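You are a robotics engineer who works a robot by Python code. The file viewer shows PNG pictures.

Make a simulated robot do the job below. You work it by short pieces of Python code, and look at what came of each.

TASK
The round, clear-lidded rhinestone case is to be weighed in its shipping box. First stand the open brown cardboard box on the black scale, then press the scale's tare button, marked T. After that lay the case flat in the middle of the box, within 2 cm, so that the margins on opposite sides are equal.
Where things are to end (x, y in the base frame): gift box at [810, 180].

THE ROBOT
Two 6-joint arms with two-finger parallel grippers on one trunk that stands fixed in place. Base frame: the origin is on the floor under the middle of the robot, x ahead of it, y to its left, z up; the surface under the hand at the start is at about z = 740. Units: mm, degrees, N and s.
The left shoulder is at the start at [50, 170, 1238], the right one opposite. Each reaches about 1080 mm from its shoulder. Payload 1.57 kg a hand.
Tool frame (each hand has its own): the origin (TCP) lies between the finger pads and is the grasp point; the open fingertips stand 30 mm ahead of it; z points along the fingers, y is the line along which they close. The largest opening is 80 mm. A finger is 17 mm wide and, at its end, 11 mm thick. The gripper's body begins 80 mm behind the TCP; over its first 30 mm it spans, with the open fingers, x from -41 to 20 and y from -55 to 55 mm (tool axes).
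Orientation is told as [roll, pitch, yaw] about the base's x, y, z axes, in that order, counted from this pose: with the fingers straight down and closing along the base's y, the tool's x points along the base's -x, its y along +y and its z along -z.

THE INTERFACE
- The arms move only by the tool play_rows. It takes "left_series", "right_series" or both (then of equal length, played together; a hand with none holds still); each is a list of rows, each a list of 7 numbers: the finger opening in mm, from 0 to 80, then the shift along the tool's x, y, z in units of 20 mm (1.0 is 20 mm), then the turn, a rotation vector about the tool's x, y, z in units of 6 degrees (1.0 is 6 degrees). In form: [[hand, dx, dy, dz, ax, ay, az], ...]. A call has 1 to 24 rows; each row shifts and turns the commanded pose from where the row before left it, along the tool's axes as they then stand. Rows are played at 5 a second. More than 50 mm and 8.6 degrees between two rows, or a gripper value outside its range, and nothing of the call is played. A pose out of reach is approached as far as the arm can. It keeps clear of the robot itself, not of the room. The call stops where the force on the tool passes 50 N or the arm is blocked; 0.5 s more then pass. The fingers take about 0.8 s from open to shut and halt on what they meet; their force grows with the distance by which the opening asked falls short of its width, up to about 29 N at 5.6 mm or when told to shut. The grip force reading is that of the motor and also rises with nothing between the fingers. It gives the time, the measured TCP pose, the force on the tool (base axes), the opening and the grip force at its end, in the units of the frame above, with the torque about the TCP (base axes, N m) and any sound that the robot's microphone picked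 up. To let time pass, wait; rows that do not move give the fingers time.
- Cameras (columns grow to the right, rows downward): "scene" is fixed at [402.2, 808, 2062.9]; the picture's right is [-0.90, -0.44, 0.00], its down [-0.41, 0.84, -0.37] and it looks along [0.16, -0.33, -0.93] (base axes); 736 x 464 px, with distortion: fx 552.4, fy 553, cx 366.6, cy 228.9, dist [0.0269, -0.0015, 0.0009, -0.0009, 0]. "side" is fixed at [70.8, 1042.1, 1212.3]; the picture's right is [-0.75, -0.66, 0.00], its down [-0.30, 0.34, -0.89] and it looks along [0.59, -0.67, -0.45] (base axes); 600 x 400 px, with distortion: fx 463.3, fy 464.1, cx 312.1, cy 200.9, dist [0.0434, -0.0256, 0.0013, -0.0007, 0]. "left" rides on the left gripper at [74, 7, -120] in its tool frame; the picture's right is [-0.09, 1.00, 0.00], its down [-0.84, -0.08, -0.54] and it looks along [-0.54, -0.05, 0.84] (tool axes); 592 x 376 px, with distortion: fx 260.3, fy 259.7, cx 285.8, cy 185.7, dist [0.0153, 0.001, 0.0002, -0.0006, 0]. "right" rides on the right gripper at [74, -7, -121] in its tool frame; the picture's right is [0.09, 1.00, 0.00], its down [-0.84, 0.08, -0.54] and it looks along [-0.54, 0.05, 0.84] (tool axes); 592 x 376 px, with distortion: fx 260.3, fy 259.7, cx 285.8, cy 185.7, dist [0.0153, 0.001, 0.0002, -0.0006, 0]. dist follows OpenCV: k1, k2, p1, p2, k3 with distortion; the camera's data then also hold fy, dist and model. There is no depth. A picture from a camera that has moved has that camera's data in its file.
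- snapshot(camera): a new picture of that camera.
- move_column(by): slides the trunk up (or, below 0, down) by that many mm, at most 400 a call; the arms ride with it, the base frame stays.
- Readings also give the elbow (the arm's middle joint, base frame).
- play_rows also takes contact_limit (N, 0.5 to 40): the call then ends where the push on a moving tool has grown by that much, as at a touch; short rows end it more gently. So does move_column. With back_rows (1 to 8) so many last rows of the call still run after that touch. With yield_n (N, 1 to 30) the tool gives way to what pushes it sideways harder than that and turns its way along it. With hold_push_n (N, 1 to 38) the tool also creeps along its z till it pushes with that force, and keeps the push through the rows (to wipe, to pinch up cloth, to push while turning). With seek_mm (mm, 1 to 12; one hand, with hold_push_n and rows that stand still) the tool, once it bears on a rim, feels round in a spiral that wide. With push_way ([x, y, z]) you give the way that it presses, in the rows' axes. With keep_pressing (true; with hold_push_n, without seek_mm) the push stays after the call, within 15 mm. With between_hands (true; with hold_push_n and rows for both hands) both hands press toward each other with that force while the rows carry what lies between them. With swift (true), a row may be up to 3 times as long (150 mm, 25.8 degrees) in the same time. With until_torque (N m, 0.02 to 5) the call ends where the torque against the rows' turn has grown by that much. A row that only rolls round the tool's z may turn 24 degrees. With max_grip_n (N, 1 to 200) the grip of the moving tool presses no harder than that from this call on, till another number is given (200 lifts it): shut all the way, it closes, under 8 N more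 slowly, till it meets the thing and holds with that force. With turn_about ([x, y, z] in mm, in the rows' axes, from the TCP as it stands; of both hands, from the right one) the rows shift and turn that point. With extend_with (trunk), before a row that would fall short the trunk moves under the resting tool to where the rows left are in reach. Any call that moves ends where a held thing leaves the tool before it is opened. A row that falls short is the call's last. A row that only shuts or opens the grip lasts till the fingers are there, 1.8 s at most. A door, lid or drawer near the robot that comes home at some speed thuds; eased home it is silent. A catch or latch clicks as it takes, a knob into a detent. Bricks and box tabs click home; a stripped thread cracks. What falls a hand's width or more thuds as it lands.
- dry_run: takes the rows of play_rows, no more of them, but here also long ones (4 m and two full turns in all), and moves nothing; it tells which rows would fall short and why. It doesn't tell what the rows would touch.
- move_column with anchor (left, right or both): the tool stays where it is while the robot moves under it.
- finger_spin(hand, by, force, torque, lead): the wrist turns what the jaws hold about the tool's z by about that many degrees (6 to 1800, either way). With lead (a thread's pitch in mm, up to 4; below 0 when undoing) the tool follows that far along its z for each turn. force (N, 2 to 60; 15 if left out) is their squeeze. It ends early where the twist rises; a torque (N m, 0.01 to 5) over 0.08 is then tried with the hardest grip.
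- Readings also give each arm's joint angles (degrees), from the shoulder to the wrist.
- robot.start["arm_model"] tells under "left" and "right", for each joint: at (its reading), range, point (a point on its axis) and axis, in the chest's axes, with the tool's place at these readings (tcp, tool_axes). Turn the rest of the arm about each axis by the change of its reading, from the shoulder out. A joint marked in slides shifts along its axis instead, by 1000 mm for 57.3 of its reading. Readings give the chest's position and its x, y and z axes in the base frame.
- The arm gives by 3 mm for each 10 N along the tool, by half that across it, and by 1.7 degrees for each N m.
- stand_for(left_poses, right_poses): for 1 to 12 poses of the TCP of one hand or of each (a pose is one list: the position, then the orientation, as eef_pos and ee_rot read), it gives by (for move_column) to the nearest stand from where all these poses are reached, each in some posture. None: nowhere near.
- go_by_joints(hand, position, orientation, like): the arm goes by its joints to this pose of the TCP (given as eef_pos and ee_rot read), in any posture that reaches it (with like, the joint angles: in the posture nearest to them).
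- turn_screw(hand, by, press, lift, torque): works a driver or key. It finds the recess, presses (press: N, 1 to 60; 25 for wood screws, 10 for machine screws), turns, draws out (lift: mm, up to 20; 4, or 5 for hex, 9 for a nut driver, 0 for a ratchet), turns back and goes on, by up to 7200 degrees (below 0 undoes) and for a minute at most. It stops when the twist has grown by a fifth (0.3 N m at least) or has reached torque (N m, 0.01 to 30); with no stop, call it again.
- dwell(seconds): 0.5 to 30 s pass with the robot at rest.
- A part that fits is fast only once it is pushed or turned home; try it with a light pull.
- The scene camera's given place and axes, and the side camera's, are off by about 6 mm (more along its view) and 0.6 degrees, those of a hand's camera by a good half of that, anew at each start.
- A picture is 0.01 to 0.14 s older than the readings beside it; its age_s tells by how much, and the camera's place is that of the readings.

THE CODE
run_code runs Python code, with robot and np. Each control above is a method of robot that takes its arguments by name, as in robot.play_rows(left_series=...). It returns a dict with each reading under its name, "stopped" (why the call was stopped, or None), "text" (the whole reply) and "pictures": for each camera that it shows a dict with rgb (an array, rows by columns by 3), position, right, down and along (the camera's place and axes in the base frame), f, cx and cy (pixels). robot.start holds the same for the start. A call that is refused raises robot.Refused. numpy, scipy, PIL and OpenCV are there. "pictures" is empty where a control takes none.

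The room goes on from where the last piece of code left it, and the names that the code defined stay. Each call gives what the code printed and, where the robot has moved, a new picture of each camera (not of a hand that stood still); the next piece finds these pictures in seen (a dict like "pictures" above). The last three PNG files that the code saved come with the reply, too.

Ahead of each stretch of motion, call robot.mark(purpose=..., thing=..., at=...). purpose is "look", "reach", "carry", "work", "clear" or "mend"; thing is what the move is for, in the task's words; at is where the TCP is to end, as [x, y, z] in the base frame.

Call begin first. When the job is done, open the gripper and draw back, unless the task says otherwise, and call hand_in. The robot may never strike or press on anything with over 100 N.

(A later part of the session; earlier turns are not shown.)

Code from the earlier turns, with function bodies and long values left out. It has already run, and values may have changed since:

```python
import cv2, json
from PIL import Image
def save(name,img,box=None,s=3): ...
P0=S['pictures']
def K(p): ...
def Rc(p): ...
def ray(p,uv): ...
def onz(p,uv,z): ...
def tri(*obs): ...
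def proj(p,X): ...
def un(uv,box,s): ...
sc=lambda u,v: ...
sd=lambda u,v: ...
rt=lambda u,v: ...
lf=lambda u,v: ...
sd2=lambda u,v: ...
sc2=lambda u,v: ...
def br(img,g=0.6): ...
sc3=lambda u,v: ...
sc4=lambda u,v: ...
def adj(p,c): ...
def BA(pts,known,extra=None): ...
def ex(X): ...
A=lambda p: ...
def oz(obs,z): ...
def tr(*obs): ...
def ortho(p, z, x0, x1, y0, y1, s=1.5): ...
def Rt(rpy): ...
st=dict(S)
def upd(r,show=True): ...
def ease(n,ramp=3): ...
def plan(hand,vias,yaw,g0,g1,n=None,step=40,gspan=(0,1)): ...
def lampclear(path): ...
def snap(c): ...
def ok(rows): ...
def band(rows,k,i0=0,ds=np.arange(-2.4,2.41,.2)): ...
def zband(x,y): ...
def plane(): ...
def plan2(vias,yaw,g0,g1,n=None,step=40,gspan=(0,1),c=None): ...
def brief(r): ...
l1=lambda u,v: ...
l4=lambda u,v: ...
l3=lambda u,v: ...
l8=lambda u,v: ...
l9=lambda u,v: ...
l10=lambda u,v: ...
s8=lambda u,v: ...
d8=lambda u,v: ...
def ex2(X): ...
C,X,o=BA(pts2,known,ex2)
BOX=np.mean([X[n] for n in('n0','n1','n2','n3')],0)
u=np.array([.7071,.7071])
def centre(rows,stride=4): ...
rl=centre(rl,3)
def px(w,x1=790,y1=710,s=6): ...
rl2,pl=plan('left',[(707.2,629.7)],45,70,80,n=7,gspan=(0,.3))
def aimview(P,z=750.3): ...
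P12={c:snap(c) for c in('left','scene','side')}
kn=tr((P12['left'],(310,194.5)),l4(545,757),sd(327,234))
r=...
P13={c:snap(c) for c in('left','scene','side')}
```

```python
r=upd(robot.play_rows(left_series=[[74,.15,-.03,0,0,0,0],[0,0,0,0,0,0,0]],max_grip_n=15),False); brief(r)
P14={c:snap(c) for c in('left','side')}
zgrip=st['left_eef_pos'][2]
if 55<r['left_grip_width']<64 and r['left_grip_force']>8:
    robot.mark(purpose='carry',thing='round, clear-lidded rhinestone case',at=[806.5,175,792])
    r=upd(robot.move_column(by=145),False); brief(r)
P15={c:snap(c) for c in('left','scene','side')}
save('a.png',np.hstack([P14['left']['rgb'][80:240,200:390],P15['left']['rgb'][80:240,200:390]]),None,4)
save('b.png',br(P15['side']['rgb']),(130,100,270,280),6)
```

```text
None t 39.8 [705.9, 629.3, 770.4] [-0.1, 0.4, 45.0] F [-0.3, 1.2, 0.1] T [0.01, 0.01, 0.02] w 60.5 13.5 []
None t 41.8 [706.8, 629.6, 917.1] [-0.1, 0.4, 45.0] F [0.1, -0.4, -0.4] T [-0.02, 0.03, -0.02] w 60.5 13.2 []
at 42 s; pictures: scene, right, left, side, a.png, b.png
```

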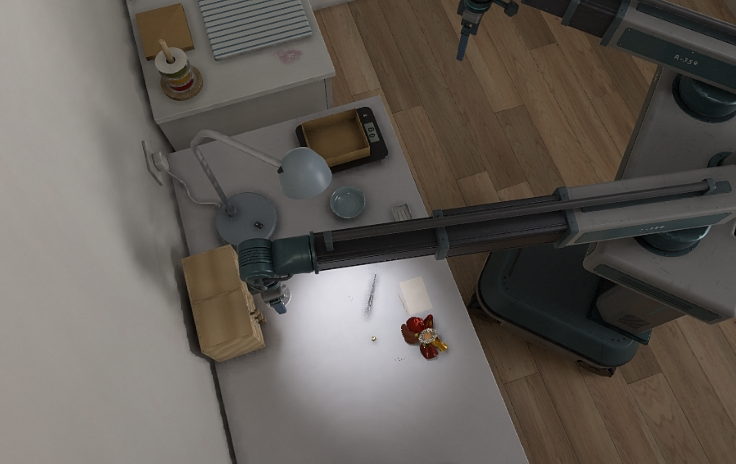

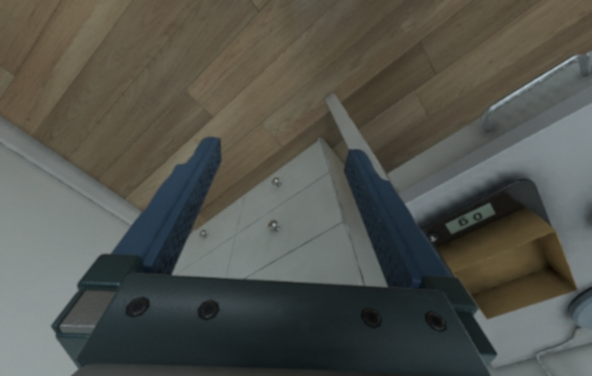

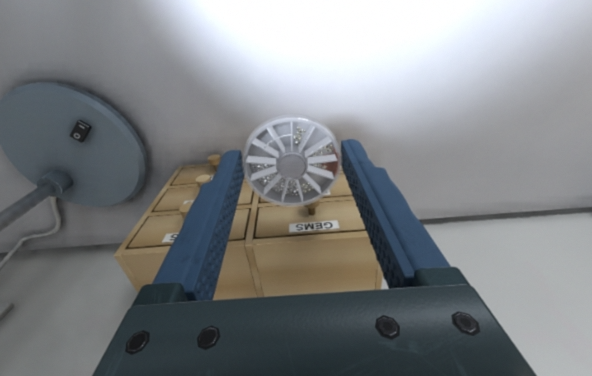

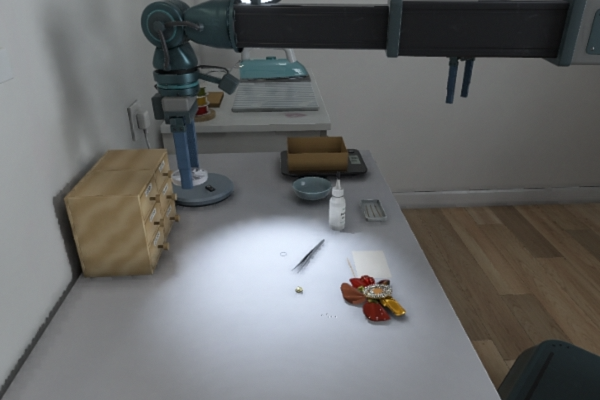

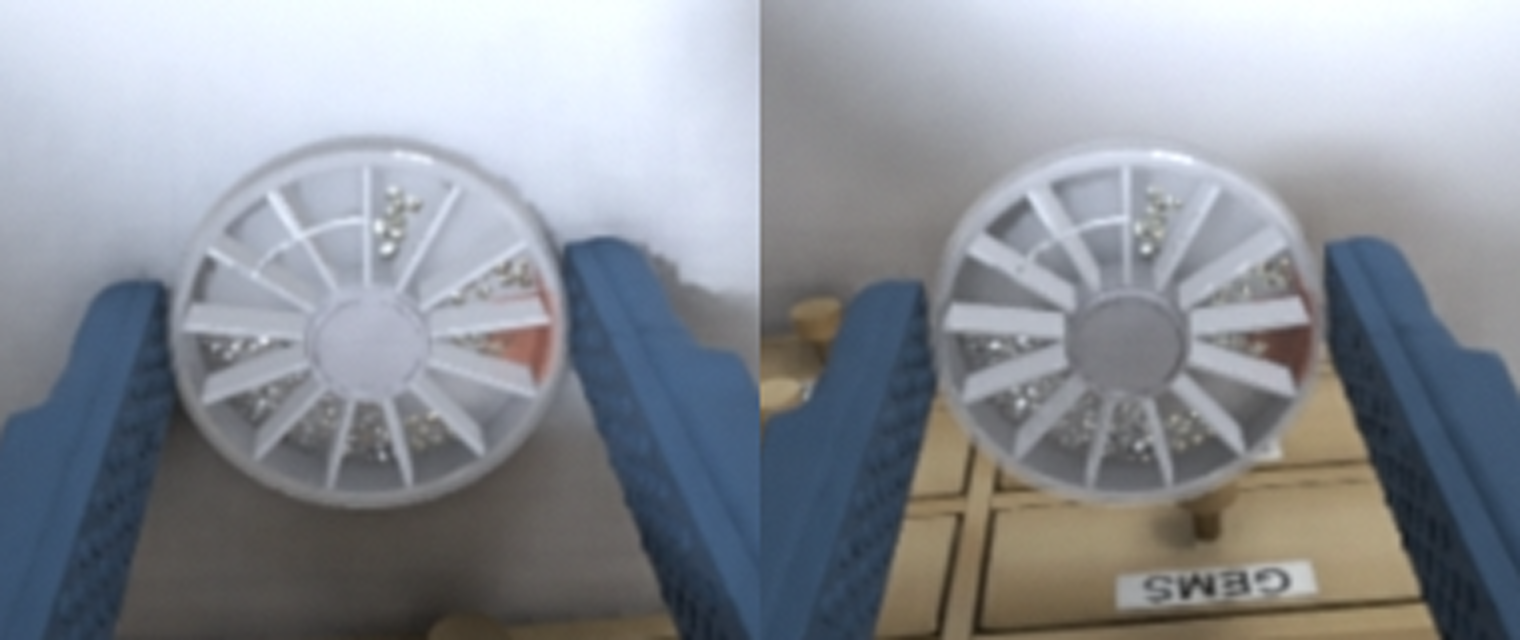

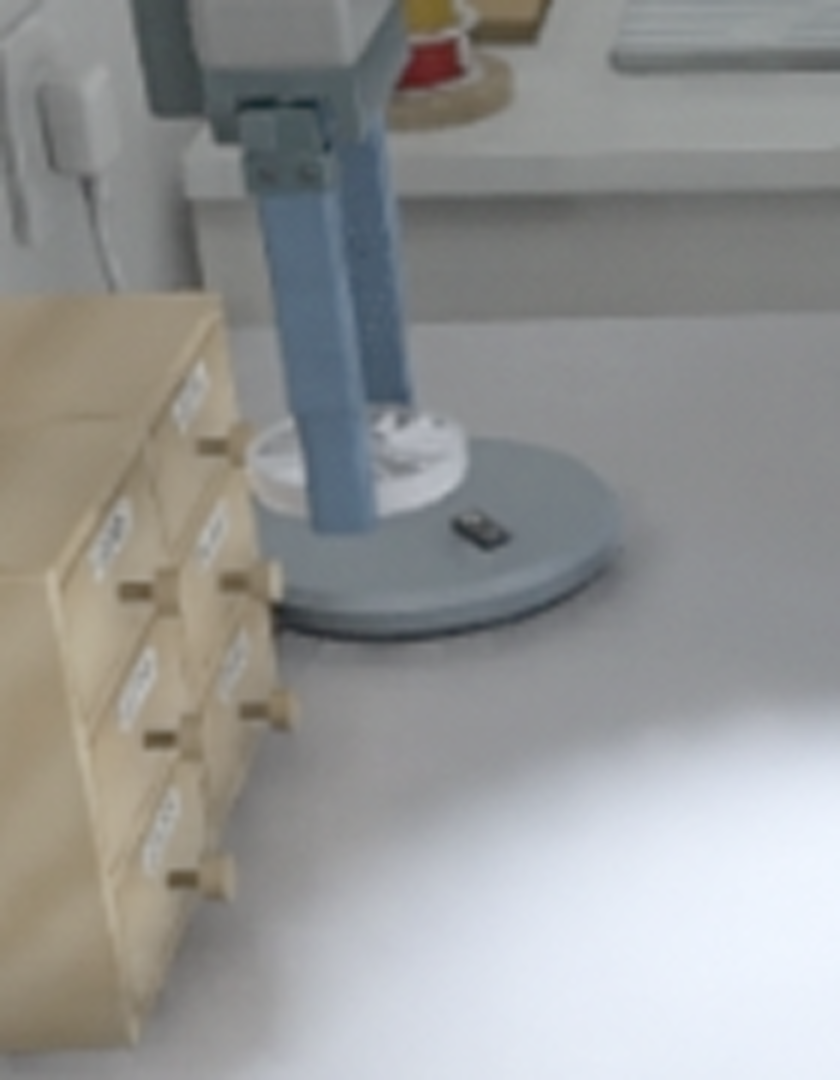

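```python
cc=oz((P14['left'],un((367,345),(200,80),4)),750.3); off=Rt([0,0,45]).T@(cc-np.array([705.9,629.3,770.4])); print(cc,off)
tg=BOX[:2]-(Rt([0,0,-45.3])@off)[:2]; print(tg)
print(plane())
rl,pl=plan('left',[(585,557),(521,430),(612,270),tg],-45.3,0,0,n=24)
print(lampclear(pl))
rl=centre(rl,3); print(ok(rl))
```

```text
[705.1 627.6 750.3] [ 1.77 -0.64 20.1 ]
[808.14 174.04]
[0. 0.] [-2.81  3.12]
[295.65  52.32] [-3.    1.94]
[-49.    -8.67] [-1.94  3.  ]
[ 199.63 -201.47] [-3.    1.94]
plane 0.2837772731018416 [-0.17  0.06] [ 0.13 -0.02 -0.11  0.  ]
[ 0.28 -0.    0.  ]
[ 82.  85.  89.  93.  94.  97. 102. 109. 116. 123. 128. 131. 134. 137.
 143. 150. 159. 170. 182. 196. 209. 218. 224. 226.]
3 [-3.   1.8]; 6 [-3.4  1. ]; 9 [-2.6  1.8]; 12 [-1.8  2.6]; 15 [-1.4  3.4]; 18 [-1.4  3. ]; 21 [-2.6  1.4]; 24 [-2.6  2.2]; 
True
at 42 s; pictures: scene, side
```

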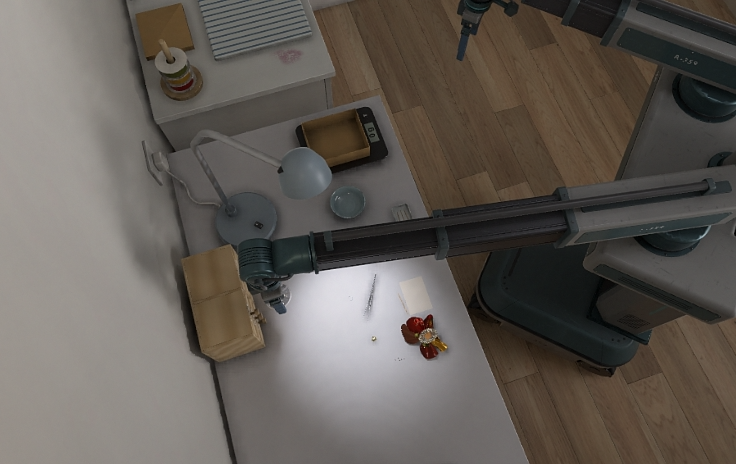

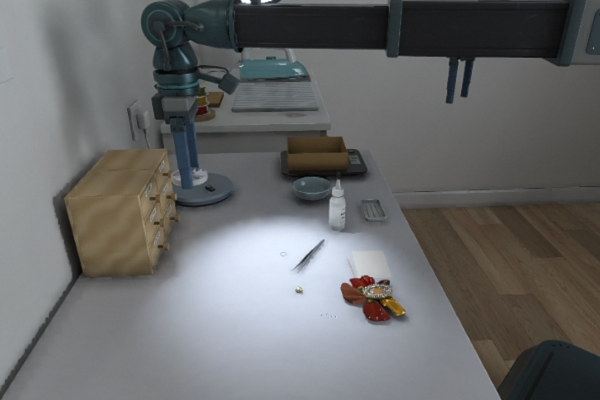

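```python
robot.mark(purpose='carry',thing='round, clear-lidded rhinestone case',at=[808,174,792])
r=upd(robot.play_rows(left_series=rl),False); brief(r)
P16={c:snap(c) for c in('left','scene','side')}
def boxview(P,z=803.2,name='a.png'):
    im=ortho(A(P['left']),z,690,930,55,295,4)
    q=np.array(st['left_eef_pos'])+Rt(st['left_ee_rot'])@off
    cv2.circle(im,px(q,930,295,4),122,(255,0,0),1); cv2.circle(im,px(q,930,295,4),3,(255,0,0),-1)
    cv2.polylines(im,[np.array([px(X[n],930,295,4) for n in('n0','n1','n2','n3')])],True,(0,0,255),1)
    Image.fromarray(im).save(name); print(q)
boxview(P16)
```

```text
None t 47.0 [807.3, 171.4, 914.7] [0.3, -0.1, -44.9] F [0.8, -0.3, -0.1] T [-0.01, -0.01, -0.02] w 60.5 13.3 []
[805.7  172.25 894.59]
at 47 s; pictures: scene, left, side, a.png
```

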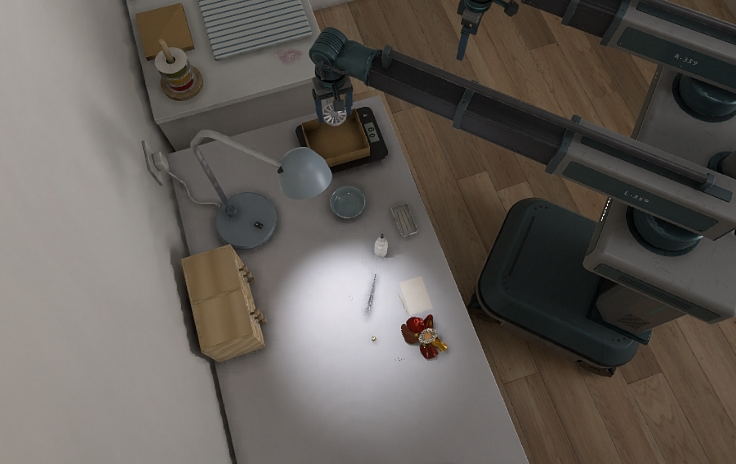

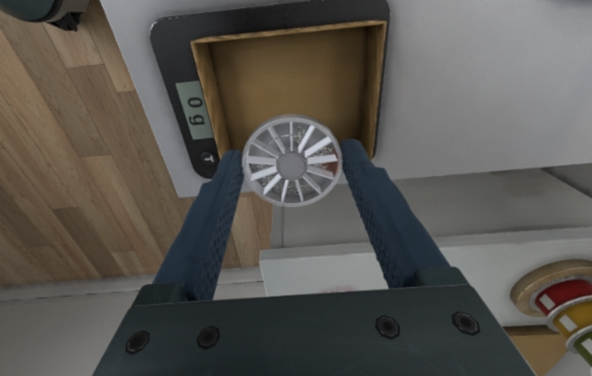

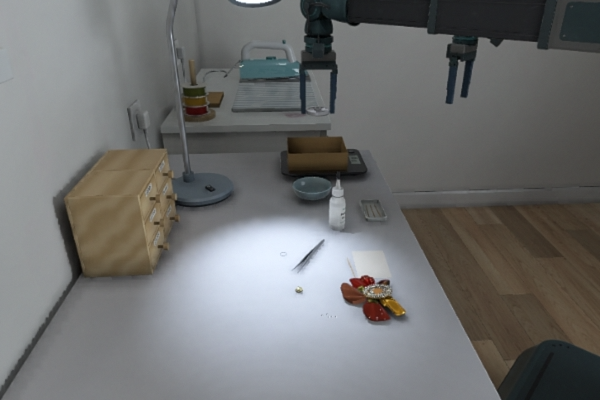

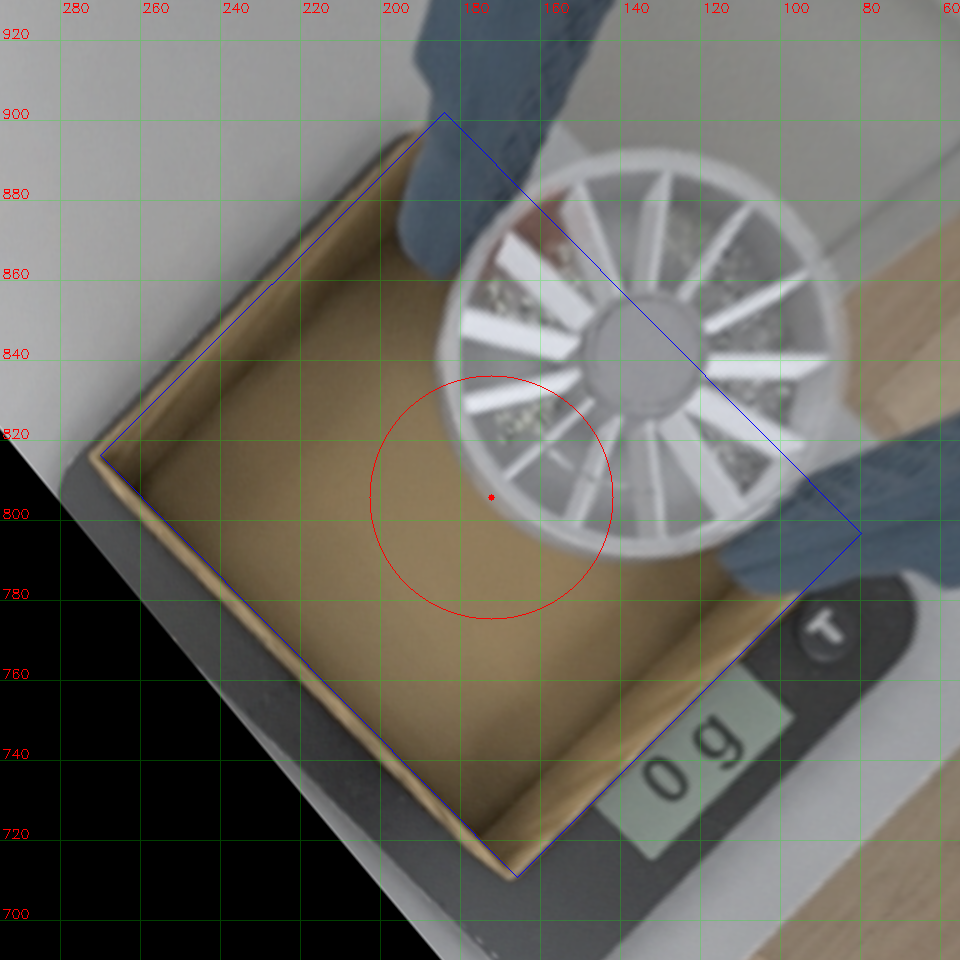

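```python
r=upd(robot.move_column(by=-115),False); brief(r)
if not r['stopped']:
    r=upd(robot.move_column(by=-13,contact_limit=2.5),False); brief(r)
P17={c:snap(c) for c in('left','scene','side')}
boxview(P17,760)
```

```text
None t 48.9 [806.7, 172.3, 800.7] [0.0, -0.1, -45.3] F [0.0, -0.1, 0.1] T [0.03, -0.02, 0.02] w 60.5 13.1 []
the force on the tool changed by as much as was asked; the commanded pose is now the measured one t 50.4 [806.0, 172.4, 790.2] [0.0, -0.1, -45.3] F [0.9, 0.1, 0.7] T [-0.02, 0.02, -0.02] w 60.5 12.8 []
[804.33 173.18 770.1 ]
at 50 s; pictures: scene, right, left, side, a.png
```

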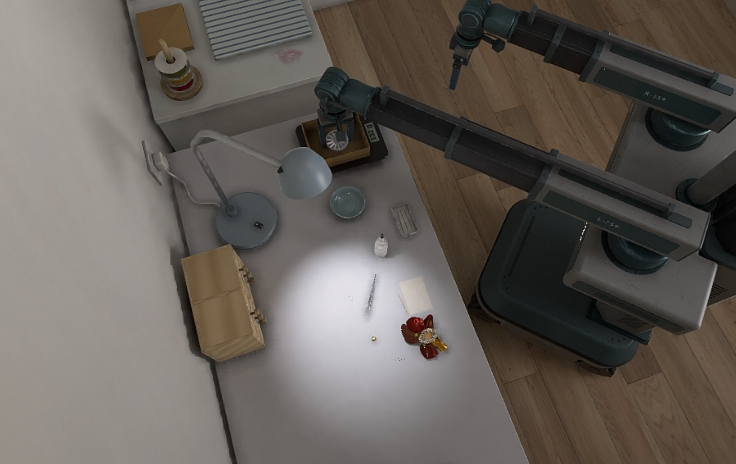

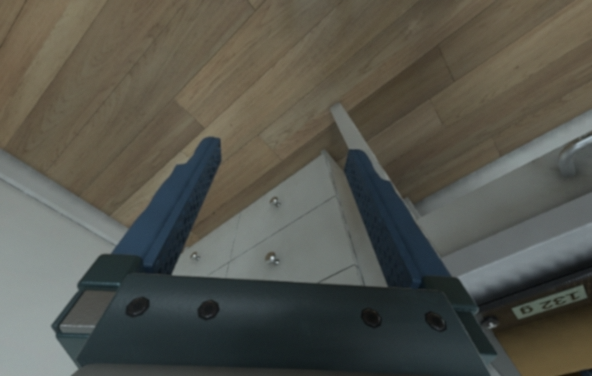

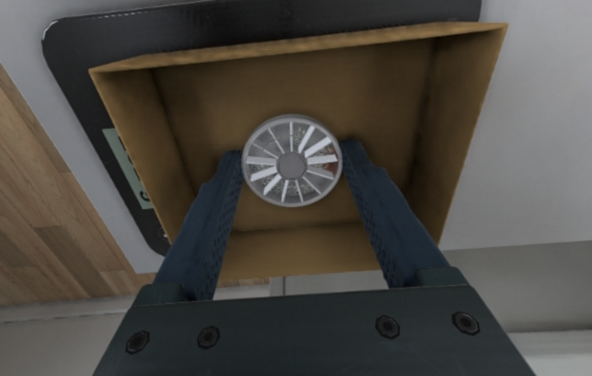

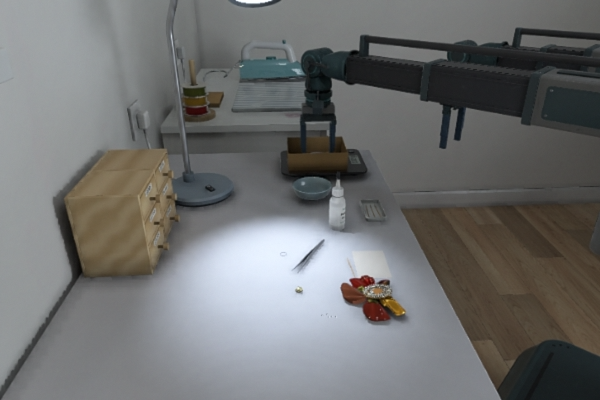

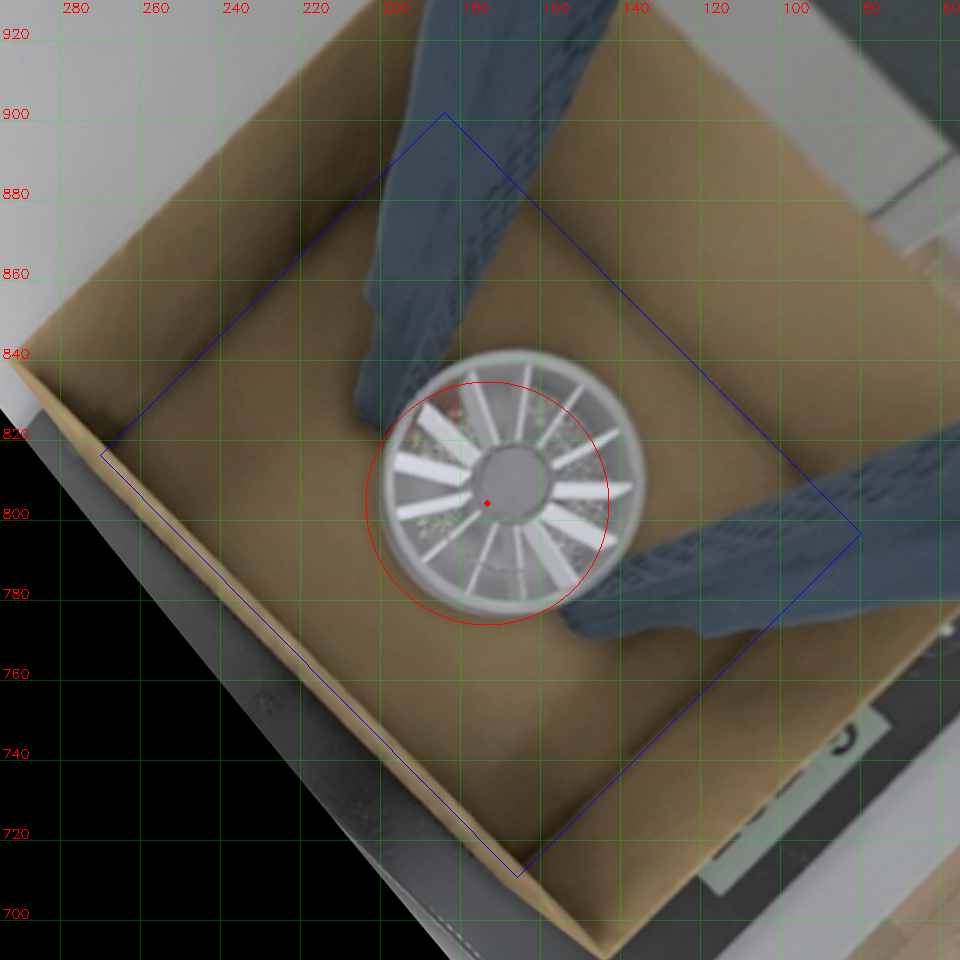

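```python
robot.mark(purpose='clear',thing='round, clear-lidded rhinestone case',at=[806,172,950])
r=upd(robot.play_rows(left_series=[[80,0,0,0,0,0,0]]),False); brief(r)
assert r['left_grip_width']>74
r=upd(robot.move_column(by=160),False); brief(r)
P18={c:snap(c) for c in('left','scene','side')}
save('a.png',br(P18['left']['rgb']),(150,0,410,190),5)
d=cv2.absdiff(P18['scene']['rgb'],P0['scene']['rgb'])
save('b.png',np.hstack([br(P18['scene']['rgb'])[60:450,130:500],np.clip(d.astype(int)*4,0,255).astype(np.uint8)[60:450,130:500]]),None,2)
```

```text
None t 51.2 [806.1, 172.8, 790.3] [0.0, 0.0, -45.3] F [-0.2, 0.6, -0.3] T [0.0, -0.02, 0.01] w 79.9 0.0 []
None t 53.6 [806.9, 173.2, 949.0] [0.0, 0.0, -45.3] F [0.2, 0.6, 0.4] T [-0.01, 0.0, -0.03] w 79.9 0.1 []
at 54 s; pictures: scene, right, left, side, a.png, b.png
```

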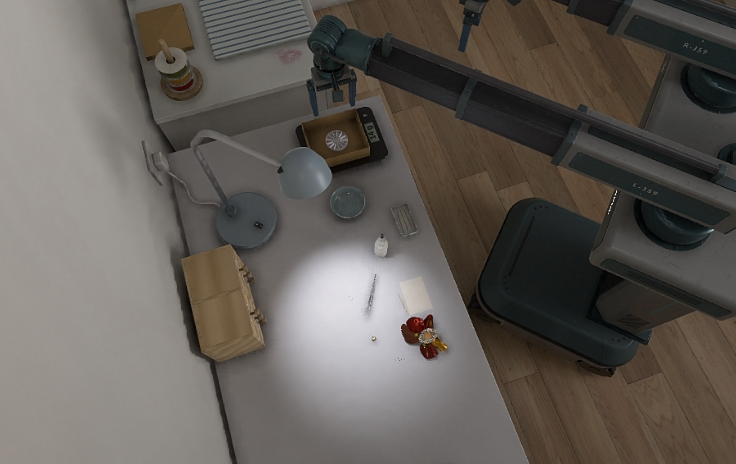

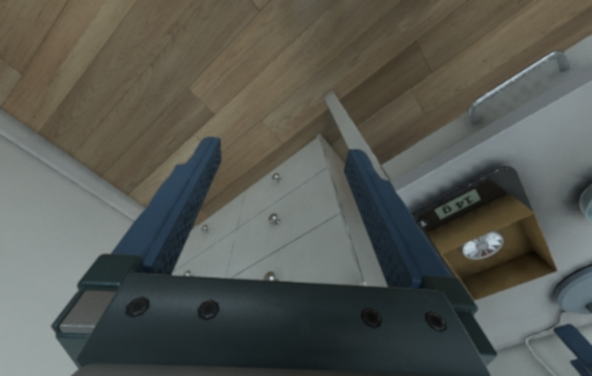

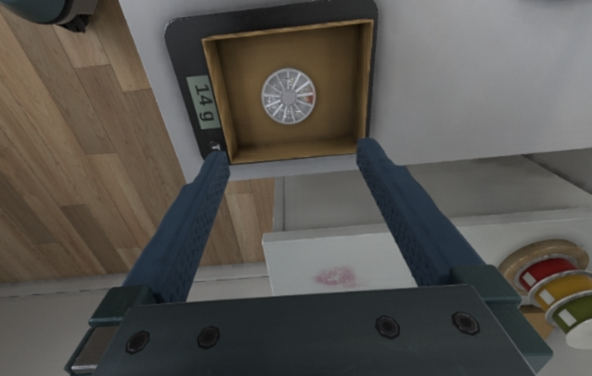

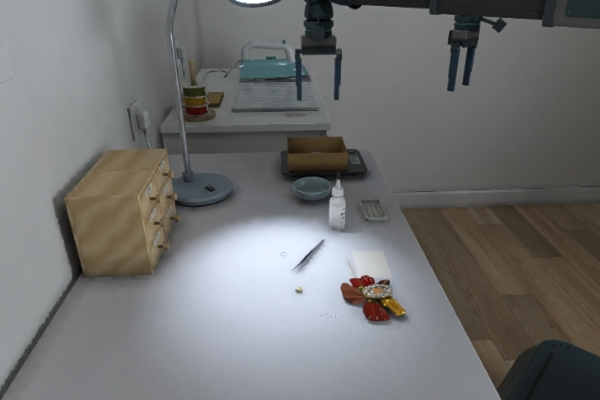

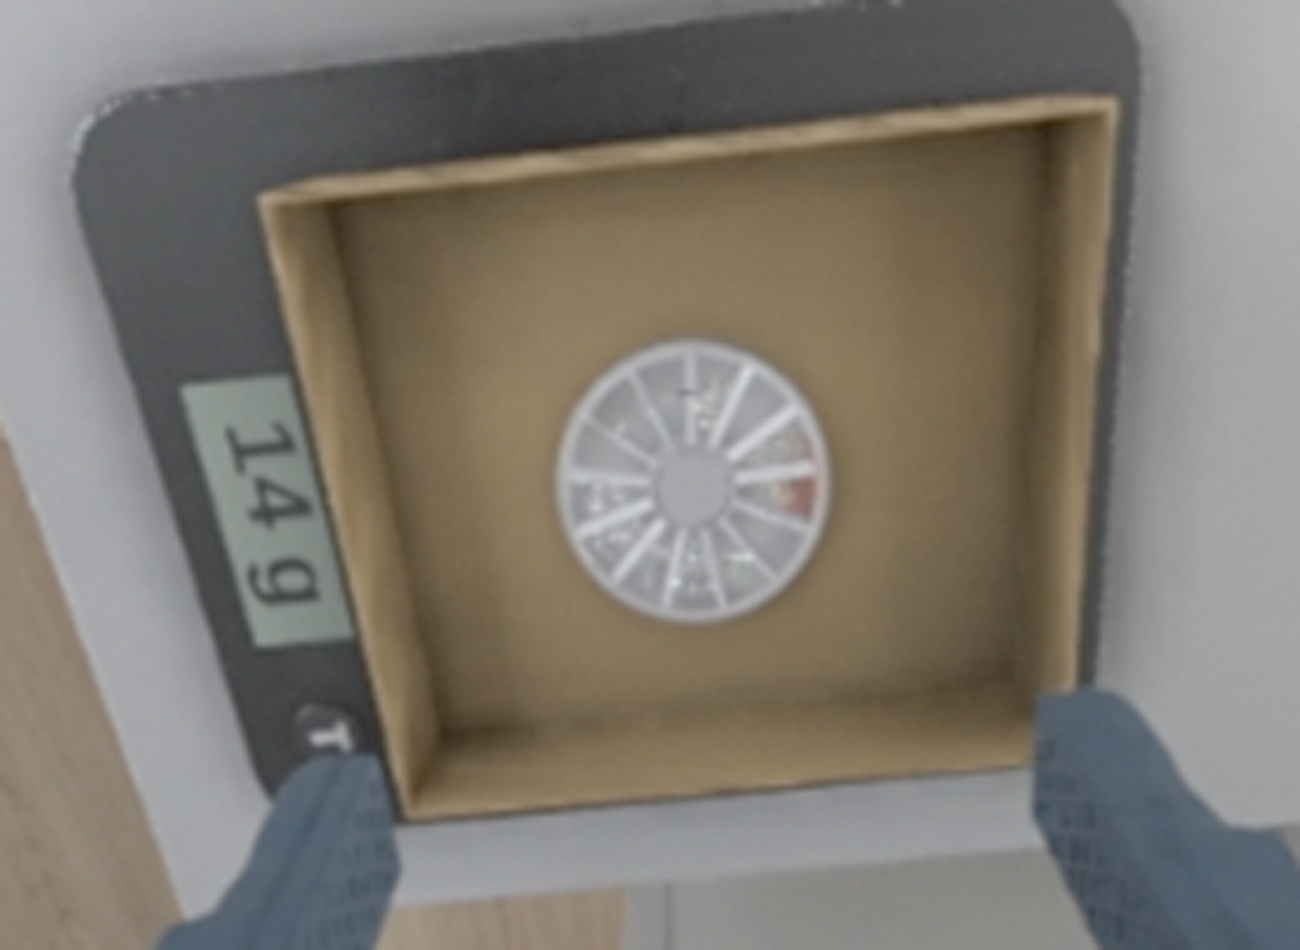

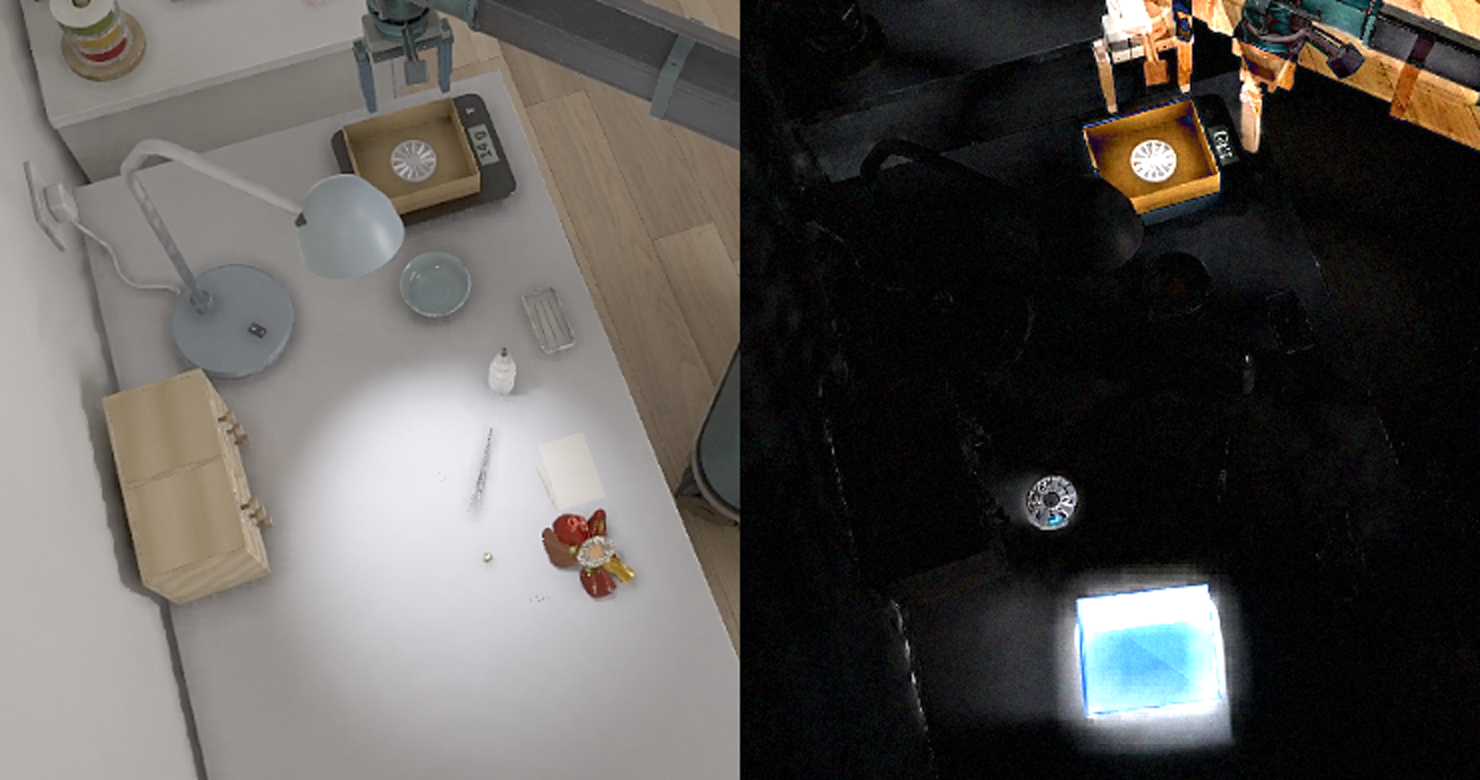

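```python
l18=lambda a,b:(P18['left'],un((a,b),(150,0),5))
bc=(oz(l18(1120,97),803.2)+oz(l18(403,822),803.2))/2; cc=oz(l18(693,487),770.5)
print(bc,cc,np.linalg.norm((bc-cc)[:2]),np.linalg.norm(bc[:2]-[810,180]))
```

```text
[806.   174.85 803.2 ] [805.8 170.8 770.5] 4.054935264588065 6.520927848090336
at 54 s; pictures: none, as the robot has not moved
```

Request:
hand_in()

```text
Handed in.
```

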